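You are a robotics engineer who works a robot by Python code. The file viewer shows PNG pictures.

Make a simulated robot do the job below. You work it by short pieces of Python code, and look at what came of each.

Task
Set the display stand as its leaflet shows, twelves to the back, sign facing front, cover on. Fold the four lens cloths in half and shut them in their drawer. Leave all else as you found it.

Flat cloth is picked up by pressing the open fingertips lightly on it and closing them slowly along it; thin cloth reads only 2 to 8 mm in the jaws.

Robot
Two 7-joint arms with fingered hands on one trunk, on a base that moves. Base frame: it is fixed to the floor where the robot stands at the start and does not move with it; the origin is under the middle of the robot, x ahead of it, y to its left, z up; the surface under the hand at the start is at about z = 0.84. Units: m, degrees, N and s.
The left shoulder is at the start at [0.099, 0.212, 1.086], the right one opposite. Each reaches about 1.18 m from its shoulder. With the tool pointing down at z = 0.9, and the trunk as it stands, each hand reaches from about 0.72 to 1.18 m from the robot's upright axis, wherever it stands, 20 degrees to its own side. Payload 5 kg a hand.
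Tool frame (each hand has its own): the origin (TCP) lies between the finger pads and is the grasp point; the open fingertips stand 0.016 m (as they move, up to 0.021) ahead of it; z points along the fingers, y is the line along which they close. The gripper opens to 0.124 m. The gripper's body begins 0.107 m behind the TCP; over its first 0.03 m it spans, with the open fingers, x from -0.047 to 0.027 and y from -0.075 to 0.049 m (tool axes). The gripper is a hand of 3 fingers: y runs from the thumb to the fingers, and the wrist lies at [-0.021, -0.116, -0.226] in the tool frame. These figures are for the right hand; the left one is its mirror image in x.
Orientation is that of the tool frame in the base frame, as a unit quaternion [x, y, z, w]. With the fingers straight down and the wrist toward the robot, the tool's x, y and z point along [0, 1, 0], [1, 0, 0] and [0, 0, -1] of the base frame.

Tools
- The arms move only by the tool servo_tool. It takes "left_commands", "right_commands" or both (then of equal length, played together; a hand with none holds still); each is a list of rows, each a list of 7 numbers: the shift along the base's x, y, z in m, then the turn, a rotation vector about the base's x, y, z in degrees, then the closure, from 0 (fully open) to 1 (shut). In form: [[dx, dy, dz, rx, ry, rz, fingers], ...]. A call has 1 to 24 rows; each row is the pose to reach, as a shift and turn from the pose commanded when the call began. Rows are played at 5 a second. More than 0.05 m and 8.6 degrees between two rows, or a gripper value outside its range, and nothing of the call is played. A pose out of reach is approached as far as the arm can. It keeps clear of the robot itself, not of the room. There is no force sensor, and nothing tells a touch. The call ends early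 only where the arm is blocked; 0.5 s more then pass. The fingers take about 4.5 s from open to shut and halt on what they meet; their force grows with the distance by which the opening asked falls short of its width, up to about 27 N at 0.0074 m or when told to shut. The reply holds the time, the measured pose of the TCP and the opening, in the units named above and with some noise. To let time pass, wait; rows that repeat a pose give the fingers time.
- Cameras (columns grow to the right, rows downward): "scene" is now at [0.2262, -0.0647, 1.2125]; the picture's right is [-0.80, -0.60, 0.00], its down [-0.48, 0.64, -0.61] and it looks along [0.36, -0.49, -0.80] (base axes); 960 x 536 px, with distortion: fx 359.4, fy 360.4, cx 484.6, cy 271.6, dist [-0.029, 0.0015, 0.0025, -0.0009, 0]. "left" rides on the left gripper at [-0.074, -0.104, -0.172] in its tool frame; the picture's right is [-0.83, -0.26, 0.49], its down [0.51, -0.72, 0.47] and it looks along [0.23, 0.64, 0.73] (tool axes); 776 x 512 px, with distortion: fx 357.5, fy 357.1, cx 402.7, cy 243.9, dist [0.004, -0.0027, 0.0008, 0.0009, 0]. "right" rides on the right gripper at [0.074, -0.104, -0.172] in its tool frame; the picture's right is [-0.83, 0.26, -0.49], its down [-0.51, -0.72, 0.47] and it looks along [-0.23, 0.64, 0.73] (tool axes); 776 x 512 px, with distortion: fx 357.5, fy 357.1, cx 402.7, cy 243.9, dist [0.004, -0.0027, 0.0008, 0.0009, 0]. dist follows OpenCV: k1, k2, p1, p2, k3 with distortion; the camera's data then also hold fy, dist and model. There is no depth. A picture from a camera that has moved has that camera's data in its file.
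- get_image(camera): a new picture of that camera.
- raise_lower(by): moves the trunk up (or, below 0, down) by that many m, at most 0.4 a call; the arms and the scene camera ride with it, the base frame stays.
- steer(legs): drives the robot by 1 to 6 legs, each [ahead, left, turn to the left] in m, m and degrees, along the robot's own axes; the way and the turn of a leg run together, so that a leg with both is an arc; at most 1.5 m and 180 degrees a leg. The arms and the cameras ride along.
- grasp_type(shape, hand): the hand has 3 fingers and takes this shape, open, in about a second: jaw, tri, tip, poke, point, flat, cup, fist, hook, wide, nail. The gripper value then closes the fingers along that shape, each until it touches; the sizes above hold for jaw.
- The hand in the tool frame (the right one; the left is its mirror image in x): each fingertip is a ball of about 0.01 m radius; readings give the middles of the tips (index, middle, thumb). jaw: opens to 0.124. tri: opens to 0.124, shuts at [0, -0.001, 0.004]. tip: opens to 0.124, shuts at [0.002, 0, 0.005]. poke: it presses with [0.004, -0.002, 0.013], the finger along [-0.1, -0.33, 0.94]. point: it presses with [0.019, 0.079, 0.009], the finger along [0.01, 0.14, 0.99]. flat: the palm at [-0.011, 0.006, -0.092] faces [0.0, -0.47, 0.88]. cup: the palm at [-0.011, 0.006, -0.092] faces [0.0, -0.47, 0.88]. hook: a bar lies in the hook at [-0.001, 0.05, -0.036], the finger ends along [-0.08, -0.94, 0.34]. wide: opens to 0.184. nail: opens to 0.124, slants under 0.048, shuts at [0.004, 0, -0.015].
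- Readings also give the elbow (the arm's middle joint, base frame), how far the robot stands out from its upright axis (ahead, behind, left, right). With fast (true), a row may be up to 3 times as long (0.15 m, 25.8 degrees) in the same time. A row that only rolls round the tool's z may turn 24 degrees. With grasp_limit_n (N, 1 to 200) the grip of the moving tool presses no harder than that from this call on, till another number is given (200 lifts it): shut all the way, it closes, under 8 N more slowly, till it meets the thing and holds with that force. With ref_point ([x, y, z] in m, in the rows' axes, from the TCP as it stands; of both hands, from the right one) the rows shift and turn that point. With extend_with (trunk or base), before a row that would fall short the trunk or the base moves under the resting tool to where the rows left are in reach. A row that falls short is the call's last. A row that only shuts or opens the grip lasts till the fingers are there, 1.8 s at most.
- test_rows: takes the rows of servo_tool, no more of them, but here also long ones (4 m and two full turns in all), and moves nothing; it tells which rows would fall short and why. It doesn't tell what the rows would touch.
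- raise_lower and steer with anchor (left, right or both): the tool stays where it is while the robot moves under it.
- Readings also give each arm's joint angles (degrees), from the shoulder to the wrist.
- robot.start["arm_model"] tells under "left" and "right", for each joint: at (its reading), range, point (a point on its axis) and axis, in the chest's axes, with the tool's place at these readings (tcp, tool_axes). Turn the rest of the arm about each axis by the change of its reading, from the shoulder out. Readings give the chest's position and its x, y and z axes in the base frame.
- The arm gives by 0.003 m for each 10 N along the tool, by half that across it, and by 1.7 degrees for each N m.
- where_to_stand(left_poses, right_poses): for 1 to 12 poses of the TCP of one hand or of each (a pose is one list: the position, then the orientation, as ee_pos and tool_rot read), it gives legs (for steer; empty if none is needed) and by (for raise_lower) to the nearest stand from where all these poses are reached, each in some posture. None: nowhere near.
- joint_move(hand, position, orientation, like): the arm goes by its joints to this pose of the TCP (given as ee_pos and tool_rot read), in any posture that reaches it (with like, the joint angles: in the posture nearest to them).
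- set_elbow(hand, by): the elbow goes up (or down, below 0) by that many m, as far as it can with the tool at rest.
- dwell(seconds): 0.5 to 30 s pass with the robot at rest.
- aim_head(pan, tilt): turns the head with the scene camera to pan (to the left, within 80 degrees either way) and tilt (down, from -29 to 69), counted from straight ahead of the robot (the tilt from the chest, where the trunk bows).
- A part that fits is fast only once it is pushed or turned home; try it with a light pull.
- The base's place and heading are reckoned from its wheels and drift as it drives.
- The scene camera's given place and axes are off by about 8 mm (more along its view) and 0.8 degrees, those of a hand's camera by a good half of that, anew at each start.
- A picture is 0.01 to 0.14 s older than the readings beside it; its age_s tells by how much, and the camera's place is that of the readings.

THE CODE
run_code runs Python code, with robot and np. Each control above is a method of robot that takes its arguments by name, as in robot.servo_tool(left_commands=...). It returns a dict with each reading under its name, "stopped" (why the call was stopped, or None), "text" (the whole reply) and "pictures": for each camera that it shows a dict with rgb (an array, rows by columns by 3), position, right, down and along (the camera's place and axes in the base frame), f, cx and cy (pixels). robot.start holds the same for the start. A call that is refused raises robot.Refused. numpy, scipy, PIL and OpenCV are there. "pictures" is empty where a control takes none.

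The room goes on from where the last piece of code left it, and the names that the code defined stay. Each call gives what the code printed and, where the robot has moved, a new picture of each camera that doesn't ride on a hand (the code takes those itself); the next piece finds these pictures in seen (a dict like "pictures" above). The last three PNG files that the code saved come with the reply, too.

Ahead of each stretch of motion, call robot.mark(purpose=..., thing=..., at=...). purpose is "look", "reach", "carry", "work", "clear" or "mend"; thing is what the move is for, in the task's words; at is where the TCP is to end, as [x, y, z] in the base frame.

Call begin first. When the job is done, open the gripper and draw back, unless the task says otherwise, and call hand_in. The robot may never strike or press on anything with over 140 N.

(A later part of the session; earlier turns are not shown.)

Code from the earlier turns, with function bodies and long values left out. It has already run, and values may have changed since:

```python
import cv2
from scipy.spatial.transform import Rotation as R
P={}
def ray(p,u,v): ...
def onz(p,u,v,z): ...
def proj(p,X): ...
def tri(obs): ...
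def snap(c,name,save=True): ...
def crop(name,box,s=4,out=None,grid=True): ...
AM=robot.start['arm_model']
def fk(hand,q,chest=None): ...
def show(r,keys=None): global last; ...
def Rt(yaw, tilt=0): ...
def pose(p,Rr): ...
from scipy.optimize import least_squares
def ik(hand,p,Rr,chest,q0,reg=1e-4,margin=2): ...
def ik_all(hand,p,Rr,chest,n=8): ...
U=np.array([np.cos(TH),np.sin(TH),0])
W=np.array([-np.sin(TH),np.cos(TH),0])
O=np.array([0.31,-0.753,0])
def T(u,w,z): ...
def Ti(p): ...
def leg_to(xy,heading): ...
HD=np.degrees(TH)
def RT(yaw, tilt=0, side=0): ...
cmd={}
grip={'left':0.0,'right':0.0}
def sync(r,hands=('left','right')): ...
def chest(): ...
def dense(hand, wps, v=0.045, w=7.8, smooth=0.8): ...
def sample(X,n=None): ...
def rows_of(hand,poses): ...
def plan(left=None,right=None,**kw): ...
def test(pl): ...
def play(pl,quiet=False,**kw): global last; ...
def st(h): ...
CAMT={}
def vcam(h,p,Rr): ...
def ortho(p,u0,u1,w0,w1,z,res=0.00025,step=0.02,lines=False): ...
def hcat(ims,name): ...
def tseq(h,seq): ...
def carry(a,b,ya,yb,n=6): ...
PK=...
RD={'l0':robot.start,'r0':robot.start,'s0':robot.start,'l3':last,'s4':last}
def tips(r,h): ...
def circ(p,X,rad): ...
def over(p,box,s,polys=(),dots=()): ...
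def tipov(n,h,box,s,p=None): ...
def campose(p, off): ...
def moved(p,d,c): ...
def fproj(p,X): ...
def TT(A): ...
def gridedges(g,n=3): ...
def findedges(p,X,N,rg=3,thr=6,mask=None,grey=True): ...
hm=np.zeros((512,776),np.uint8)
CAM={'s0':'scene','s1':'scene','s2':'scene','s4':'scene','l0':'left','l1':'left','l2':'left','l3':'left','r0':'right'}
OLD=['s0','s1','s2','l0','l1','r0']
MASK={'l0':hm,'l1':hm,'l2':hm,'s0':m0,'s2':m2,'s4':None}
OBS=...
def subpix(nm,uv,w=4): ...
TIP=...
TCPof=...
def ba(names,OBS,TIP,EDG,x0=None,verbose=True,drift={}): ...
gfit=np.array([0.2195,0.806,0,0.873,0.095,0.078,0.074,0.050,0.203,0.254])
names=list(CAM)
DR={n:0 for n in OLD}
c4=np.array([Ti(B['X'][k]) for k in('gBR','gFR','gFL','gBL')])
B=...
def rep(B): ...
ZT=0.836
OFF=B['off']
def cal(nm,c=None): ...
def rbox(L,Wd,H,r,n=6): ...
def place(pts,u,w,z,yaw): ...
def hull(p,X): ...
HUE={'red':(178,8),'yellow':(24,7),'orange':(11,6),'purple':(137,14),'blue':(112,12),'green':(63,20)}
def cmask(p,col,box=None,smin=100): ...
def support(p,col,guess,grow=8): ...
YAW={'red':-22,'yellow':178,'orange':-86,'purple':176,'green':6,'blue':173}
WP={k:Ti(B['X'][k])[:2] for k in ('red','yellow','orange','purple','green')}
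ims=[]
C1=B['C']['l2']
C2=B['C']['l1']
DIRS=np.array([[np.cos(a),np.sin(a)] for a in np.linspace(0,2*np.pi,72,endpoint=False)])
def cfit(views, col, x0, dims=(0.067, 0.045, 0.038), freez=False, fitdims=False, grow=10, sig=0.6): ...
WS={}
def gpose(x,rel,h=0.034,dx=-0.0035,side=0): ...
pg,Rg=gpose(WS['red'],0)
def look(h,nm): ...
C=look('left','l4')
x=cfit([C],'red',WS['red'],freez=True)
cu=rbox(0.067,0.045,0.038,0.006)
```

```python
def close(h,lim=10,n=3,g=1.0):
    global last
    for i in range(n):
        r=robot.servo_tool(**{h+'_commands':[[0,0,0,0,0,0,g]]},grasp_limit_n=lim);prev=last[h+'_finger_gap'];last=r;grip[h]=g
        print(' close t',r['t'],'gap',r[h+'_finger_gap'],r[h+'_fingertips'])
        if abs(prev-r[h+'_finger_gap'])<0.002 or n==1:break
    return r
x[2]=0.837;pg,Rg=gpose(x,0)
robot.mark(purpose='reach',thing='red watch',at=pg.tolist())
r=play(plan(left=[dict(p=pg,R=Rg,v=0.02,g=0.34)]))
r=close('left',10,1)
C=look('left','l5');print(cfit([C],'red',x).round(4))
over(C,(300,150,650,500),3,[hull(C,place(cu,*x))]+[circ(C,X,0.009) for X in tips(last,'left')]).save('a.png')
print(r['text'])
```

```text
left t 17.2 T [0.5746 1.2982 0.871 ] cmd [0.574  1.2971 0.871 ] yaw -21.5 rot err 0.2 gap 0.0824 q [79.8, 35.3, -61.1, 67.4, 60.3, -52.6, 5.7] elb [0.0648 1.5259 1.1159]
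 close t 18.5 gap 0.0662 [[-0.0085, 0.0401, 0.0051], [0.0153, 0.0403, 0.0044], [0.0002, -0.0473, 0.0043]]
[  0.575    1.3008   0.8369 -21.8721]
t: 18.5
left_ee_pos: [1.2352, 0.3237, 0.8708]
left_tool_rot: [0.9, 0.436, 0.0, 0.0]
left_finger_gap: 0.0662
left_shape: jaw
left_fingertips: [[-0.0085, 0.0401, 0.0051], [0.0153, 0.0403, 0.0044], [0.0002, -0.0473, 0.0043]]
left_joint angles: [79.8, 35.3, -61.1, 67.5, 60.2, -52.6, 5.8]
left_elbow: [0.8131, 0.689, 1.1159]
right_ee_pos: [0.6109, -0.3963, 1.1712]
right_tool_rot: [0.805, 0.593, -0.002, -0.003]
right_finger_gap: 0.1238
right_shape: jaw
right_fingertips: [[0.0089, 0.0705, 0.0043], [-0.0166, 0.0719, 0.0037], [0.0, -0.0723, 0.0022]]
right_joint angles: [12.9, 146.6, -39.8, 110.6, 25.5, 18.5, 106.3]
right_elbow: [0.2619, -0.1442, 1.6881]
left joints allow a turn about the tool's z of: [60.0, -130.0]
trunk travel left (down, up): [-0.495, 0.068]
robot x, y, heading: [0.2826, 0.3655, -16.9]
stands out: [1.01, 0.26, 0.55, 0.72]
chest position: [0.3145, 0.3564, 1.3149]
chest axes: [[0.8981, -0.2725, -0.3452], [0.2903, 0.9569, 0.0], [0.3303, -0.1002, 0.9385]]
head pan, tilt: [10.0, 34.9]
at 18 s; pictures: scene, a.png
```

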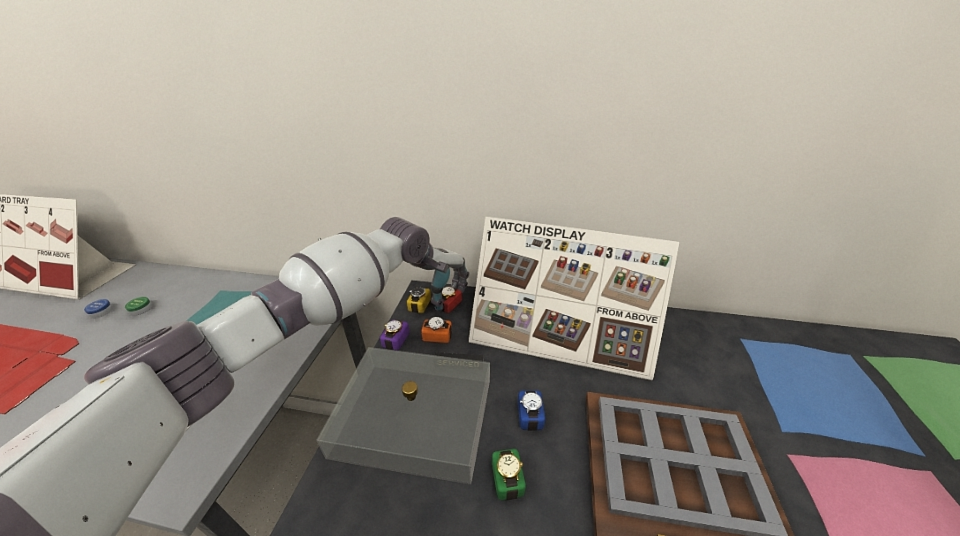

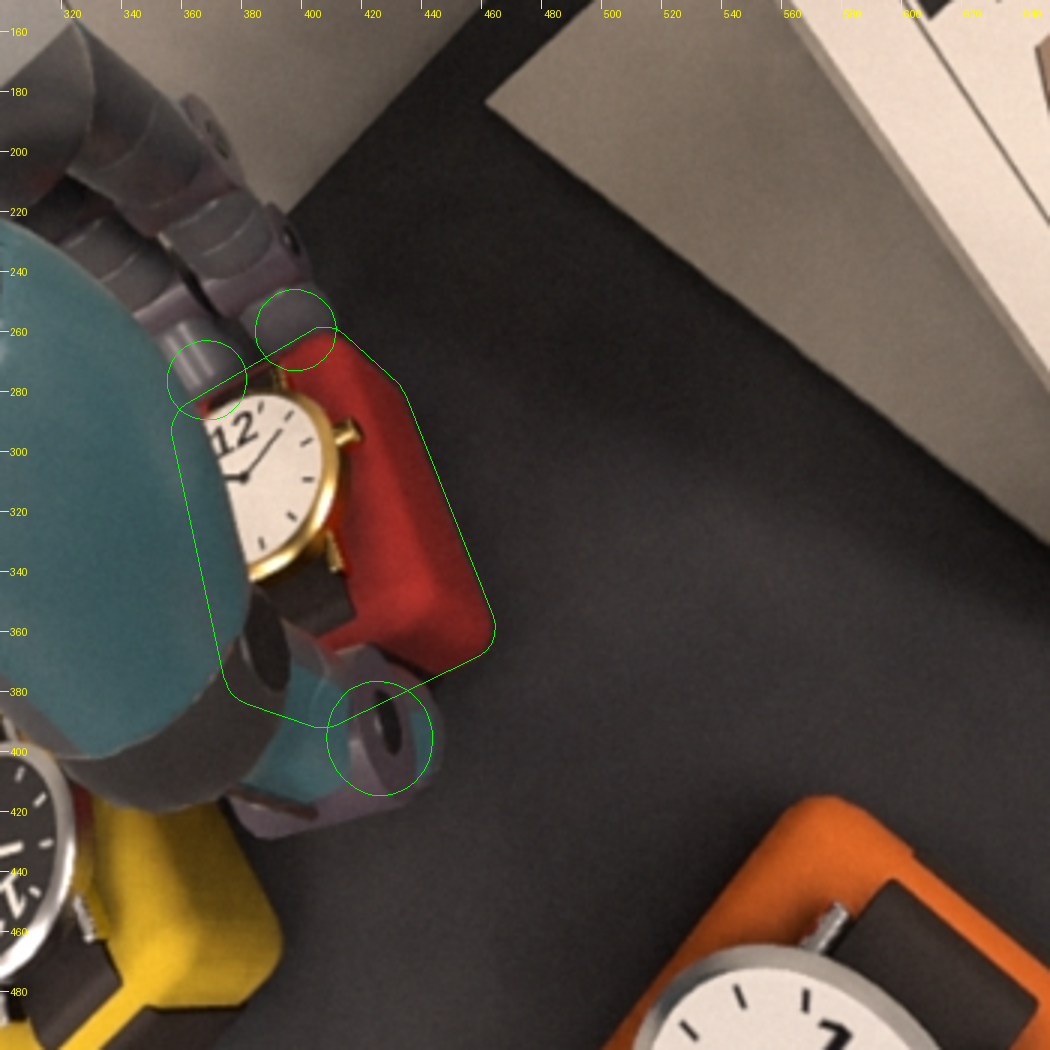

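```python
gfit=B['g'].copy()
SLOT={'red':(1,1),'blue':(1,0),'yellow':(1,-1),'green':(-1,1),'orange':(-1,0),'purple':(-1,-1)}
def pocket(g,k):
    i,j=SLOT[k];c,s=np.cos(g[2]),np.sin(g[2]);a,b=i*g[4]/2,j*g[5]
    return np.array([g[0]+c*a-s*b,g[1]+s*a+c*b,g[3]-0.0175,np.degrees(g[2])])
def inhand(h,x):
    Rr=R.from_quat(last[h+'_tool_rot']);return Rr.inv().apply(T(*x[:3])-last[h+'_ee_pos']),Rr.inv()*R.from_euler('z',HD+x[3],degrees=True)
def tcp_for(ih,x):
    Rr=R.from_euler('z',HD+x[3],degrees=True)*ih[1].inv();return T(*x[:3])-Rr.apply(ih[0]),Rr
def held(h,ih):
    Rr=R.from_quat(last[h+'_tool_rot']);y=(Rr*ih[1]).as_matrix()[:,0]
    return np.r_[Ti(last[h+'_ee_pos']+Rr.apply(ih[0])),np.degrees(np.arctan2(y[1],y[0]))-HD]
def gridfit(C,g0,mask=None,rgs=(5,3,2),pr=True,skip=()):
    g=g0.copy()
    for rg in rgs:
        E=findedges(C,*gridedges(g,5),rg=rg,mask=mask)
        def res(x):
            gg=g.copy();gg[:4]=x;GX,_=gridedges(gg,5)
            e=((fproj(C,GX[E[:,0].astype(int)])-E[:,1:3])*E[:,3:5]).sum(1)/0.5
            return np.r_[np.sign(e)*np.sqrt(np.log1p(e*e)),(x-g0[:4])/[.01,.01,.02,.003]]
        s=least_squares(res,g[:4],x_scale=0.001);g[:4]=s.x
    if pr:print('grid',g[:4].round(4),'n',len(E),'med err',np.median(np.abs(s.fun[:-4])).round(2))
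    return g
def gridpolys(C,g):
    rects=[(i*g[4]/2,j*g[5],g[6],g[7]) for i in (1,-1) for j in (1,0,-1)]+[(0,0,g[8],g[9])]
    return [fproj(C,place(np.array([[a+l/2*s,b+w/2*t,0] for s,t in((1,1),(1,-1),(-1,-1),(-1,1),(1,1))]),g[0],g[1],g[3],np.degrees(g[2]))) for a,b,l,w in rects]
xh=cfit([C],'red',x);IH=inhand('left',xh);print(IH[0])
tg=pocket(gfit,'red');pp,Rp=tcp_for(IH,tg)
robot.mark(purpose='carry',thing='red watch',at=pp.tolist())
p0=cmd['left'][0]
pl=plan(left=[dict(p=p0+[0,0,0.07],v=0.03),dict(p=T(0.38,1.28,0.985),R=RT(-14)),dict(p=T(0.27,0.98,0.975),R=Rp),dict(p=pp+[0,0,0.06]),dict(p=pp+[0,0,0.028],v=0.025)])
test(pl);r=play(pl)
C=look('left','l6');g=gridfit(C,gfit,hm);xe=held('left',IH);xh=cfit([C],'red',xe);print(xe.round(4),xh.round(4),pocket(g,'red').round(4))
over(C,(250,100,776,512),2,gridpolys(C,g)+[hull(C,place(cu,*xh))]).save('a.png')
```

```text
[ 0.00263367 -0.00052209  0.03385529]
20 rows: every row is in reach
left fingertips at the last pose, as now bent (base frame): [[0.849, -0.007, 0.912], [0.856, 0.017, 0.912], [0.767, 0.027, 0.913]]
left t 23.0 T [0.2605 0.8788 0.917 ] cmd [0.2596 0.8782 0.917 ] yaw -0.0 rot err 0.1 gap 0.063 q [76.1, 10.8, -76.2, 107.5, 21.2, -101.0, 79.6] elb [0.102  1.3302 1.047 ]
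grid [ 0.2125  0.8049 -0.0062  0.8715] n 92 med err 0.28
[ 0.26    0.8815  0.8831 -0.4006] [ 0.2592  0.8809  0.8831 -0.2775] [ 0.2608  0.8829  0.854  -0.3558]
at 23 s; pictures: scene, a.png
```

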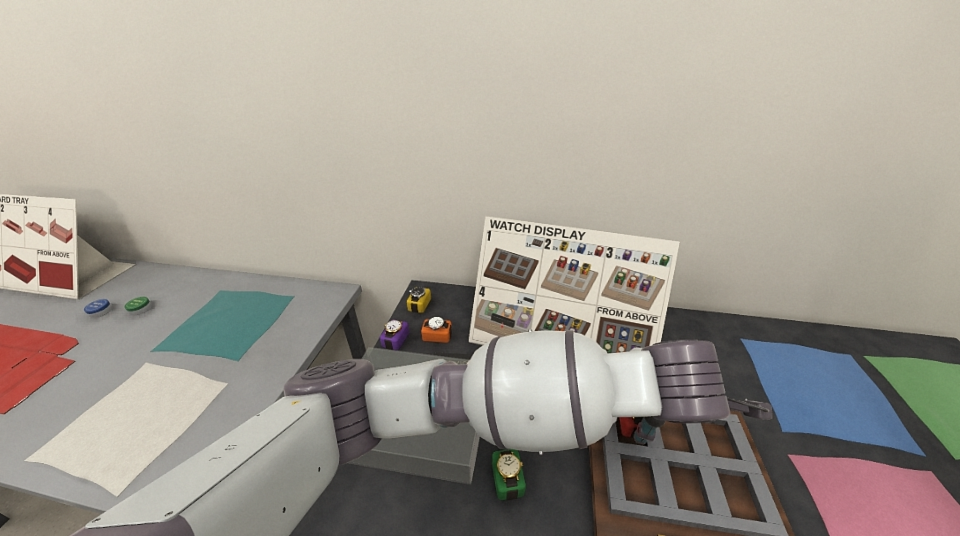

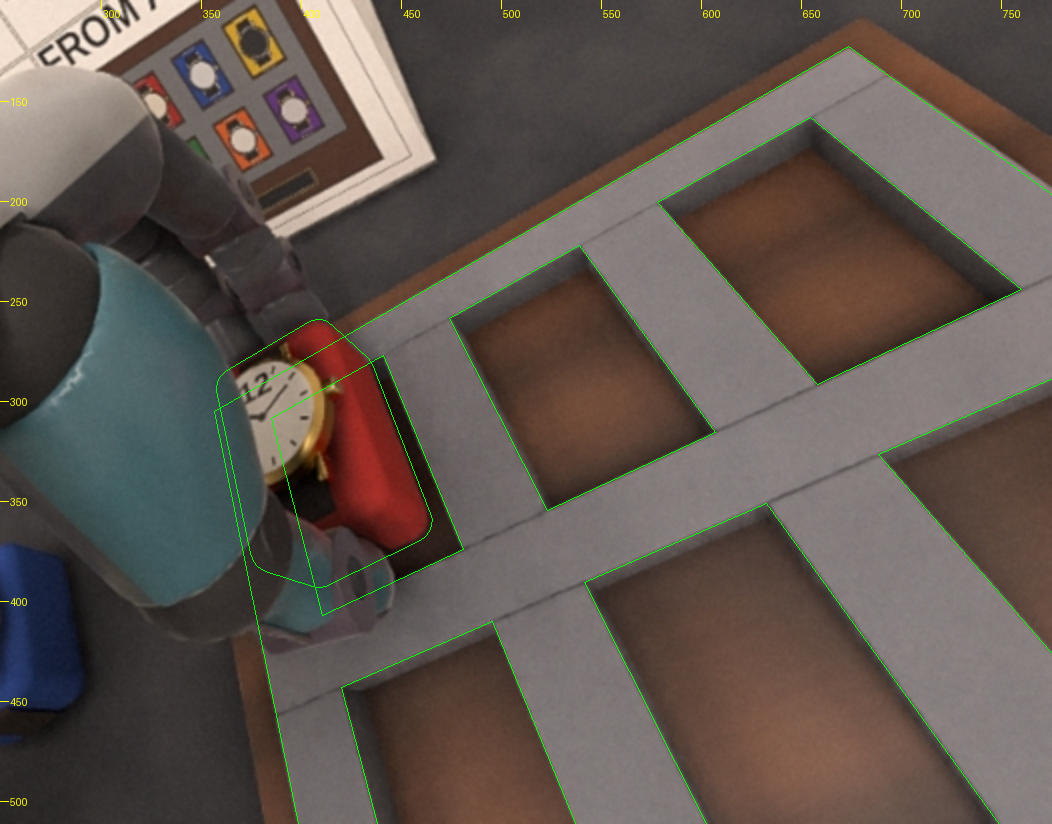

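```python
def lower_in(h,xh,tg,above=0.0007):
    d=(tg[0]-xh[0])*U+(tg[1]-xh[1])*W;dy=(tg[3]-xh[3]+180)%360-180;p0,R0=cmd[h];R1=R.from_euler('z',dy,degrees=True)*R0
    dz=tg[2]+above-xh[2];print('shift',Ti(O+d),'dz %.4f'%dz,'dyaw %.1f'%dy)
    return play(plan(**{h:[dict(p=p0+d+[0,0,-0.004],R=R1,v=0.008),dict(p=p0+d+[0,0,dz],v=0.009)]}))
r=lower_in('left',xh,pocket(g,'red'))
C=look('left','l7');g=gridfit(C,gfit,hm);xe=held('left',IH);print(xe.round(4),pocket(g,'red').round(4))
over(C,(320,220,520,430),4,gridpolys(C,g)+[hull(C,place(cu,*xe))]).save('a.png')
```

```text
shift [0.0016 0.002  0.    ] dz -0.0284 dyaw -0.1
left t 24.2 T [0.2622 0.8808 0.8918] cmd [0.2613 0.8801 0.8886] yaw -0.0 rot err 0.3 gap 0.063 q [74.4, 11.3, -77.1, 106.3, 19.2, -98.6, 79.7] elb [0.0934 1.3338 1.035 ]
grid [ 0.2127  0.805  -0.0063  0.8716] n 86 med err 0.3
[ 0.2619  0.8834  0.8579 -0.4006] [ 0.261   0.883   0.8541 -0.362 ]
at 24 s; pictures: scene, a.png
```

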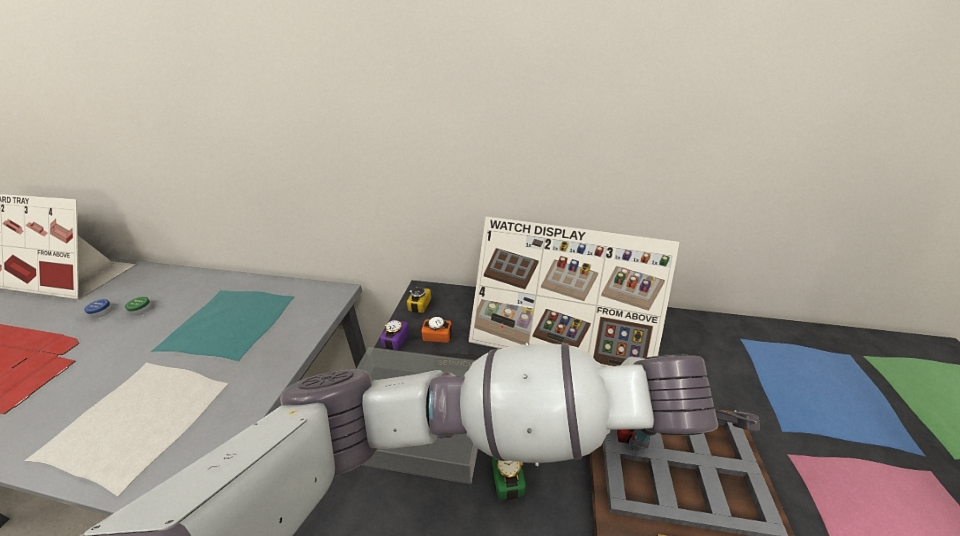

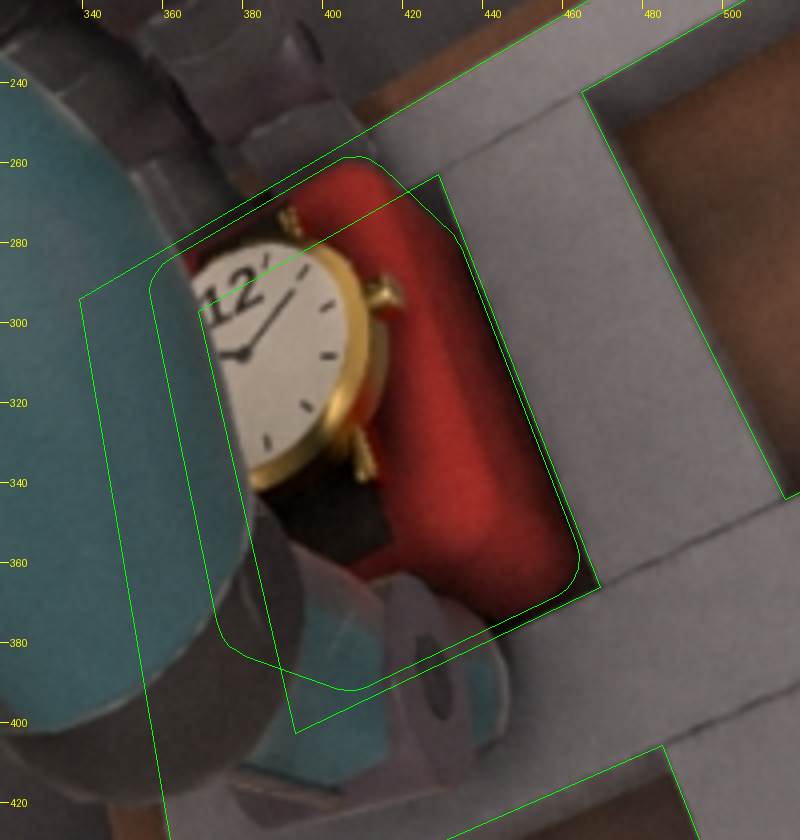

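```python
def pocket(g,k):
    i,j=SLOT[k];c,s=np.cos(g[2]),np.sin(g[2]);a,b=i*g[4]/2,j*g[5]
    return np.array([g[0]+c*a-s*b,g[1]+s*a+c*b,g[3]-0.0142,np.degrees(g[2])])
def G_(gap): return float(np.clip((0.1245-gap)/0.1245,0,1))
def release(h,gap,dz=0.0):
    global last
    r=robot.servo_tool(**{h+'_commands':[[0,0,dz,0,0,0,G_(gap)]]});last=r;grip[h]=G_(gap);cmd[h]=(cmd[h][0]+[0,0,dz],cmd[h][1])
    print(' release t',r['t'],'gap',r[h+'_finger_gap'],r[h+'_fingertips']);return r
print(tseq('left',[(0.26,0.88,0.95,0),(0.27,0.97,0.95,50)]+carry(WP['blue'],PK['blue'],100,-90)))
robot.mark(purpose='clear',thing='red watch',at=(cmd['left'][0]+[0,0,0.05]).tolist())
r=release('left',0.08,0.002)
```

```text
every row is in reach
 release t 24.9 gap 0.0655 [[-0.0093, 0.039, 0.0058], [0.0158, 0.0404, 0.0058], [-0.0004, -0.0489, 0.0031]]
at 25 s; pictures: scene
```

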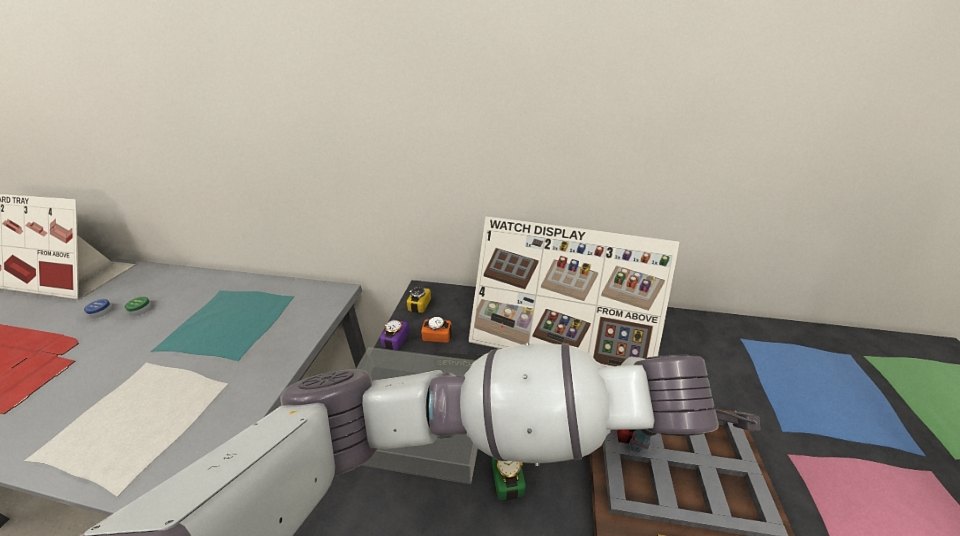

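```python
r=release('left',0.08)
assert last['left_finger_gap']>0.074
pg,Rg=gpose(WS['blue'],-90,h=0.033)
p0=cmd['left'][0]
robot.mark(purpose='reach',thing='blue watch',at=pg.tolist())
pl=plan(left=[dict(p=p0+[0,0,0.06],v=0.025),dict(p=T(0.27,0.98,0.96),R=RT(50),g=G_(0.07)),dict(p=pg+[0,0,0.07],R=Rg,g=G_(0.064)),dict(p=pg+[0,0,0.045],v=0.03)])
test(pl);r=play(pl)
C=look('left','l8');x=cfit([C],'blue',WS['blue'],freez=True);print(x.round(4),WS['blue'])
over(C,(200,100,776,512),2,[hull(C,place(cu,*x))]+[circ(C,X,0.009) for X in tips(last,'left')]).save('a.png')
```

```text
release t 25.9 gap 0.0785 [[-0.009, 0.0471, 0.005], [0.0163, 0.0489, 0.0046], [0.0001, -0.0462, 0.0035]]
18 rows: left hand would fall short: row 16, 17, 18 (row 16: joint 6, 7 at its end (1 is at the shoulder); short by 0.013 m and 8.0 degrees; another posture of the arm reaches the last pose; with extend_with the robot looks for a place from which the rows are in reach)
left fingertips at the last pose, as now bent (base frame): [[0.899, 0.229, 0.909], [0.875, 0.235, 0.909], [0.879, 0.137, 0.91]]
!! t: 29.4
left_ee_pos: [0.8802, 0.1684, 0.9429]
left_tool_rot: [0.149, 0.989, -0.001, -0.002]
left_finger_gap: 0.0644
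left_shape: jaw
left_fingertips: [[-0.0082, 0.042, 0.0045], [0.016, 0.0421, 0.0047], [0.0014, -0.0431, 0.0042]]
left_joint angles: [105.3, 14.0, -100.9, 96.3, 79.4, -115.2, 172.5]
left_elbow: [0.868, 0.495, 1.2601]
left hand out of reach, approached as far as the arm can: row 16 (row 16: joint 6, 7 at its end (1 is at the shoulder); short by 0.013 m and 8.0 degrees)
right_ee_pos: [0.6112, -0.3963, 1.1712]
right_tool_rot: [0.805, 0.593, -0.002, -0.003]
right_finger_gap: 0.1238
right_shape: jaw
right_fingertips: [[0.0089, 0.0705, 0.0043], [-0.0166, 0.0719, 0.0037], [0.0, -0.0723, 0.0022]]
right_joint angles: [13.0, 146.6, -39.8, 110.6, 25.5, 18.5, 106.3]
right_elbow: [0.262, -0.1439, 1.6879]
left joints allow a turn about the tool's z of: [150.0, 0.0]
trunk travel left (down, up): [-0.495, 0.068]
robot x, y, heading: [0.2826, 0.3655, -16.9]
stands out: [0.72, 0.26, 0.36, 0.72]
chest position: [0.3151, 0.3567, 1.3148]
chest axes: [[0.8979, -0.2725, -0.3457], [0.2904, 0.9569, -0.0002], [0.3309, -0.1002, 0.9383]]
head pan, tilt: [10.0, 34.9]
[  0.271    1.0674   0.8333 188.9089] [  0.27576819   1.06172285   0.83599255 190.10849742]
at 29 s; pictures: scene, a.png
```

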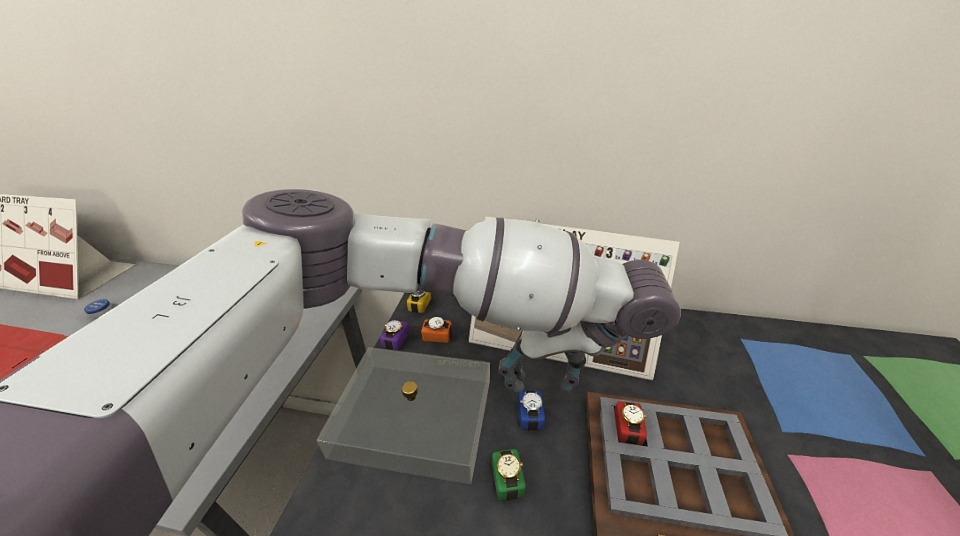

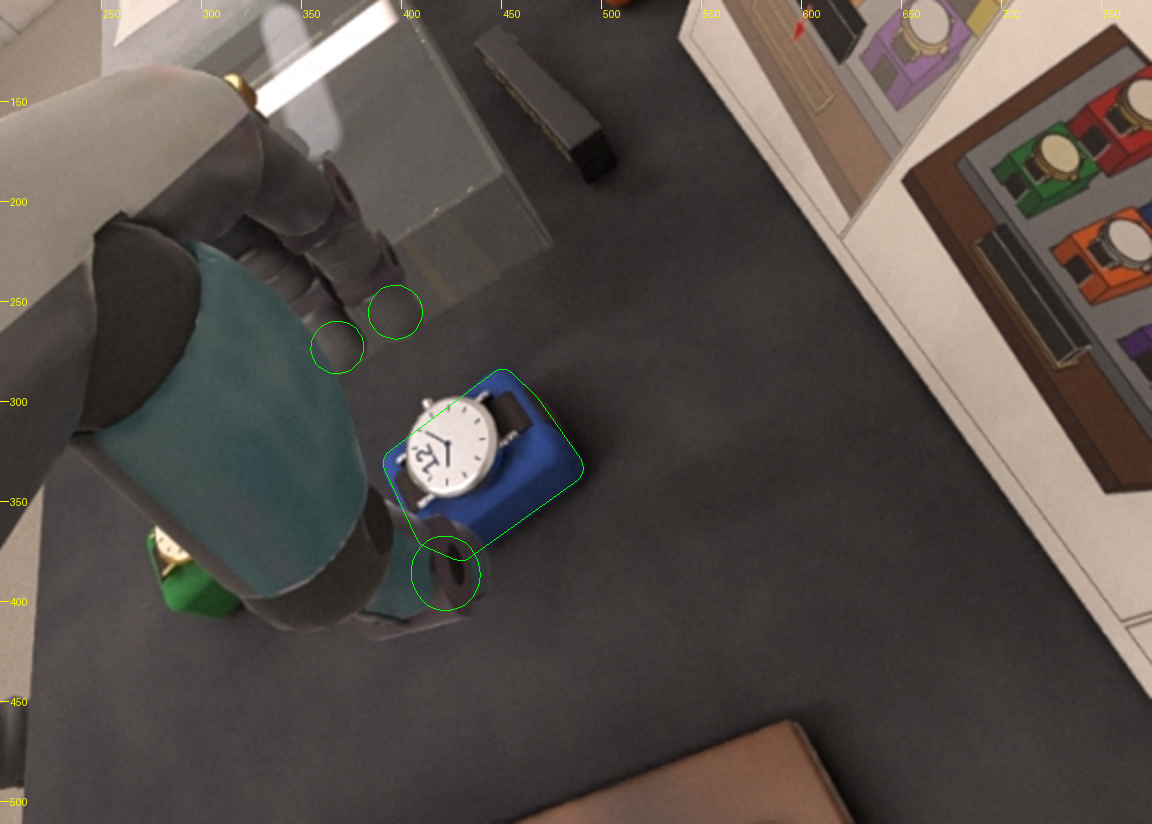

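```python
def swivel(h,p,Rr,q0,steps=40,d=3):
    out=[];q,e,pts=ik(h,p,Rr,chest(),q0,margin=-60)
    for sg in (1,-1):
        qq=q.copy();prev=None;o=[]
        for i in range(steps):
            t,Rm,pts,axs=fk(h,qq,chest());J=np.vstack([np.cross(axs,t-pts).T,axs.T]);nv=np.linalg.svd(J)[2][-1]
            if prev is None: nv*=sg*np.sign(nv[2])
            else: nv*=np.sign(nv@prev)
            prev=nv;qq,e,pts=ik(h,p,Rr,chest(),qq+nv*d,margin=-60);o.append((qq.copy(),Ti(pts[3])))
        out=(o[::-1]+out) if sg<0 else o
    lo,hi=np.array(AM[h]['range']).T
    return [(q,el,min((q-lo).min(),(hi-q).min())) for q,el in out]
x[2]=0.835
pg,Rg=gpose(x,-90,h=0.033)
for q,el,m in swivel('left',pg,Rg,last['left_joint angles'],40,4)[::4]:print(q.round(),el.round(2),round(m))
```

```text
[ 141.  -38. -178.   92.  166.  -49.  142.] [0.04 0.98 1.47] -31
[ 141.  -33. -172.   92.  155.  -51.  150.] [0.07 1.01 1.48] -25
[ 139.  -26. -166.   92.  144.  -54.  158.] [0.09 1.06 1.48] -19
[ 137.  -20. -160.   92.  134.  -59.  164.] [0.12 1.1  1.48] -13
[ 134.  -13. -153.   92.  125.  -65.  170.] [0.14 1.15 1.47] -6
[ 130.   -7. -146.   92.  116.  -72.  174.] [0.16 1.2  1.44] -2
[ 125.   -1. -138.   92.  108.  -80.  178.] [0.17 1.25 1.41] -6
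[ 120.    5. -130.   92.  100.  -88.  180.] [0.18 1.29 1.37] -8
[ 114.    9. -121.   92.   93.  -96.  180.] [0.18 1.32 1.32] -8
[ 107.   13. -112.   92.   86. -104.  180.] [0.18 1.35 1.27] -8
[  98.   15. -101.   92.   76. -114.  179.] [0.16 1.37 1.2 ] -7
[  91.   16.  -91.   92.   69. -121.  176.] [0.15 1.37 1.15] -6
[  84.   16.  -83.   92.   60. -128.  172.] [0.13 1.37 1.1 ] -13
[  77.   14.  -74.   92.   51. -133.  167.] [0.1  1.36 1.06] -18
[  72.   12.  -67.   92.   40. -138.  161.] [0.08 1.34 1.02] -23
[  67.   10.  -60.   92.   30. -141.  154.] [0.06 1.33 0.99] -26
[  62.    7.  -54.   92.   18. -143.  146.] [0.04 1.31 0.97] -28
[  59.    4.  -49.   92.    7. -145.  137.] [0.02 1.28 0.95] -30
[  55.    1.  -44.   92.   -5. -145.  128.] [-0.    1.26  0.93] -30
[  52.   -3.  -39.   92.  -16. -144.  120.] [-0.02  1.23  0.92] -29
at 29 s; pictures: none, as the robot has not moved
```

```python
def ok(pl,pr=True):
    n=len(next(iter(pl.values())));idx=sorted(set(np.linspace(0,n-1,min(n,24)).round().astype(int)))
    t=robot.test_rows(**{h+'_commands':rows_of(h,[ps[i] for i in idx]) for h,ps in pl.items()})['text']
    good='every row is in reach' in t and 'fall short' not in t
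    if pr and not good: print('TEST:',t.split('\nleft fingertips')[0].split('\nright fingertips')[0])
    return good
def go(left=None,right=None,kw={},**k):
    pl=plan(left,right,**k)
    if not ok(pl): raise RuntimeError('not in reach')
    r=play(pl,**kw)
    if r['stopped'] or 'out of reach' in r['text']: raise RuntimeError('stopped')
    return r
for side in (0,5,-5):
  for psi in (86,88,90,92,95,99):
    Rg=RT(psi,0,side);pg=T(x[0],x[1],0.868)+RT(psi).apply([-0.0035,0,0])
    print(side,psi,ok(plan(left=[dict(p=pg+[0,0,0.045],R=Rg,v=0.02),dict(p=pg,v=0.02)]),False),max(m for q,el,m in swivel('left',pg,Rg,last['left_joint angles'],12,4)).round())
```

```text
0 86 True 3.0
0 88 True 1.0
0 90 True 0.0
0 92 False -1.0
0 95 False -3.0
0 99 False -5.0
5 86 True 6.0
5 88 True 4.0
5 90 True 3.0
5 92 True 2.0
5 95 True 0.0
5 99 False -2.0
-5 86 True 0.0
-5 88 False -1.0
-5 90 False -2.0
-5 92 False -3.0
-5 95 False -5.0
-5 99 False -7.0
at 29 s; pictures: scene
```

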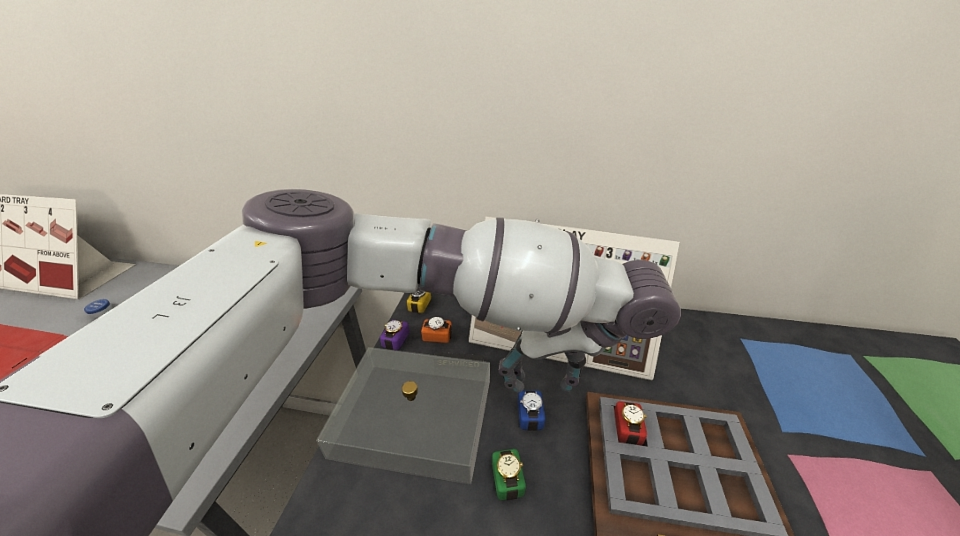

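```python
def gp(x,psi,side=0,h=0.033,dx=-0.0035): return T(x[0],x[1],x[2]+h)+RT(psi).apply([dx,0,0]),RT(psi,0,side)
pg,Rg=gp(x,94,5)
robot.mark(purpose='reach',thing='blue watch',at=pg.tolist())
go(left=[dict(p=pg+[0,0,0.04],R=Rg,v=0.02,w=4)])
C=look('left','l9');x=cfit([C],'blue',[x[0],x[1],0.8355,x[3]],freez=True);print(x.round(4))
over(C,(300,200,560,450),3,[hull(C,place(cu,*x))]+[circ(C,X,0.009) for X in tips(last,'left')]).save('a.png')
```

```text
left t 30.6 T [0.2745 1.0675 0.9083] cmd [0.2745 1.0676 0.908 ] yaw 93.8 rot err 0.2 gap 0.0644 q [107.2, 14.3, -107.1, 93.3, 86.2, -109.7, 172.3] elb [0.1746 1.3596 1.271 ]
[  0.2704   1.0658   0.8346 189.2321]
at 31 s; pictures: scene, a.png
```

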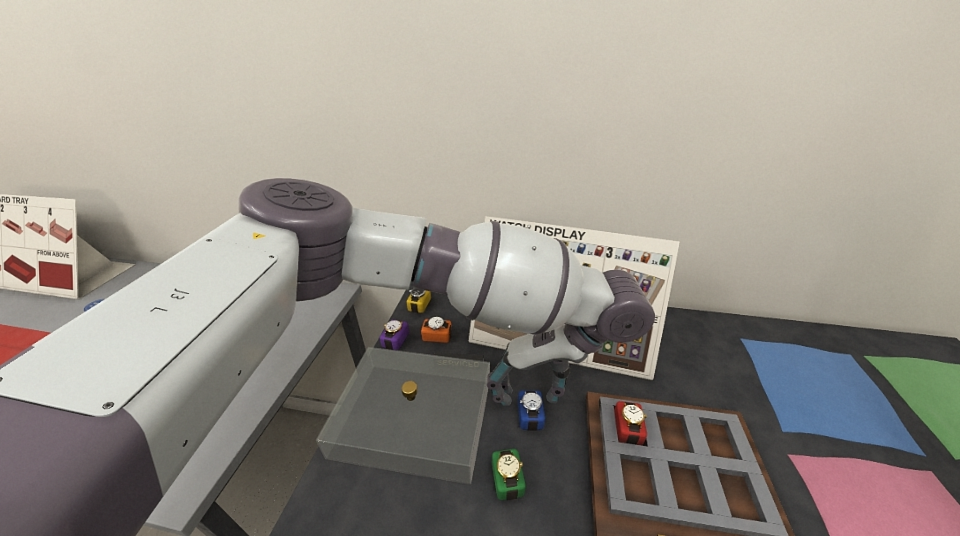

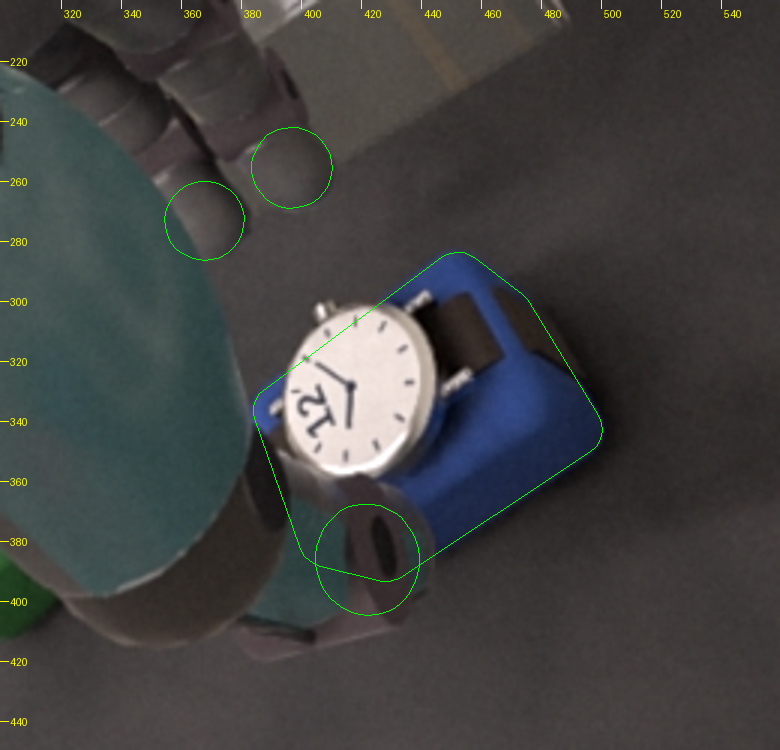

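```python
pg,Rg=gp(x,94,5,h=0.032)
pg=pg-0.0015*W
go(left=[dict(p=pg,R=Rg,v=0.02)])
r=close('left',10,1)
C=look('left','l10');xh=cfit([C],'blue',x);print(xh.round(4));IH=inhand('left',xh);print(IH[0])
over(C,(300,200,560,450),3,[hull(C,place(cu,*xh))]+[circ(C,X,0.009) for X in tips(last,'left')]).save('a.png')
```

```text
left t 31.8 T [0.2735 1.0641 0.8661] cmd [0.2739 1.0646 0.8666] yaw 93.8 rot err 0.3 gap 0.0644 q [105.8, 12.6, -110.8, 90.9, 85.5, -105.7, 172.2] elb [0.1755 1.3462 1.258 ]
 close t 33.3 gap 0.0403 [[-0.0073, 0.0286, 0.0052], [0.0162, 0.0273, 0.0045], [0.0, -0.034, 0.0038]]
[  0.2699   1.0663   0.8346 188.2336]
[0.00066066 0.0027458  0.03180831]
at 33 s; pictures: scene, a.png
```

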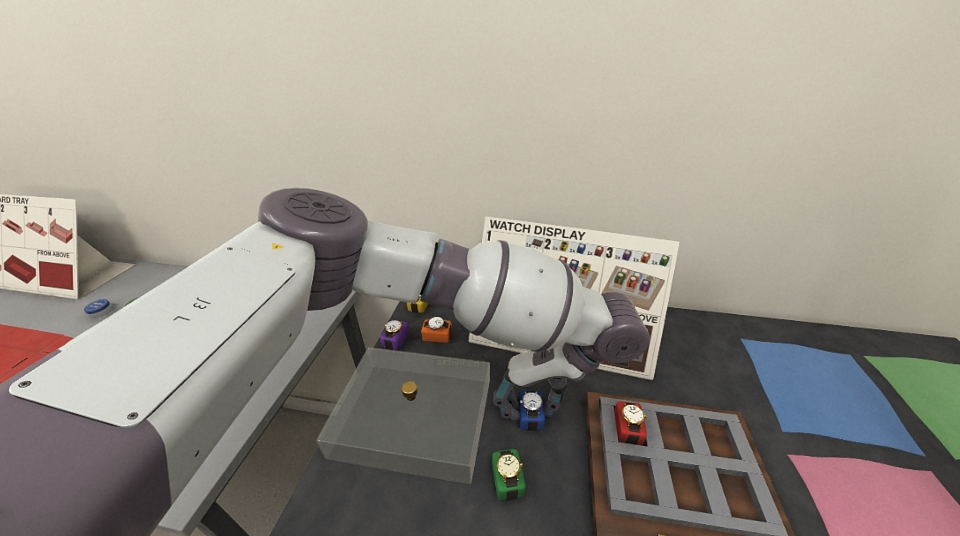

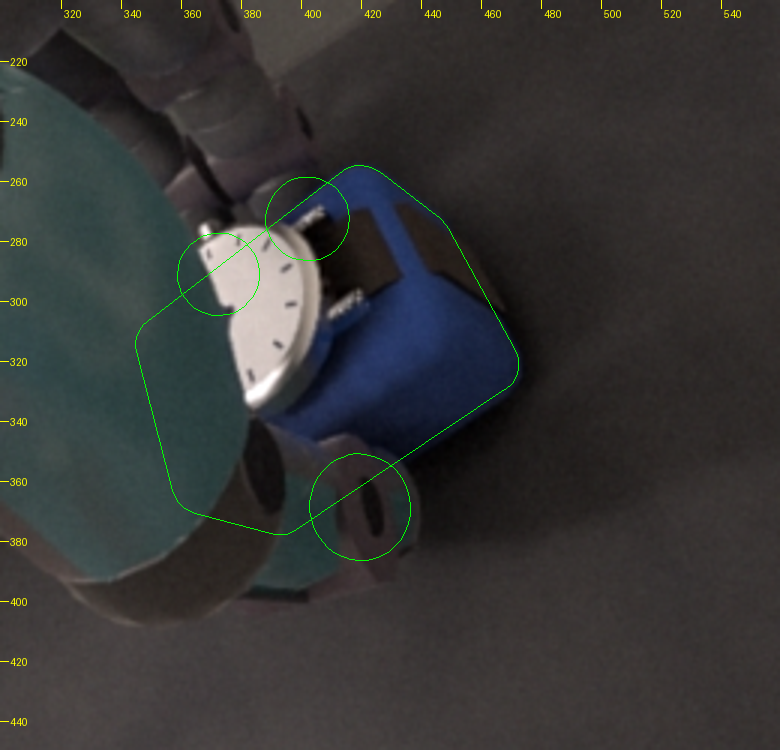

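```python
S=look('scene','s5');print(last['left_fingertips'])
tp=tips(last,'left')
hcat([over(S,(485,360,585,440),10),over(S,(485,360,585,440),10,[circ(S,X,0.009) for X in tp]+[hull(S,place(cu,*WS['blue']))])],'a')
print([Ti(t) for t in tp],cfit([S],'blue',WS['blue']))
```

```text
[[-0.0073, 0.0286, 0.0052], [0.0162, 0.0273, 0.0045], [0.0, -0.034, 0.0038]]
[array([0.2784, 1.0928, 0.8603]), array([0.2552, 1.09  , 0.8631]), array([0.2754, 1.0299, 0.8625])] [  0.27426148   1.06084972   0.83599122 188.22418232]
at 33 s; pictures: a.png
```

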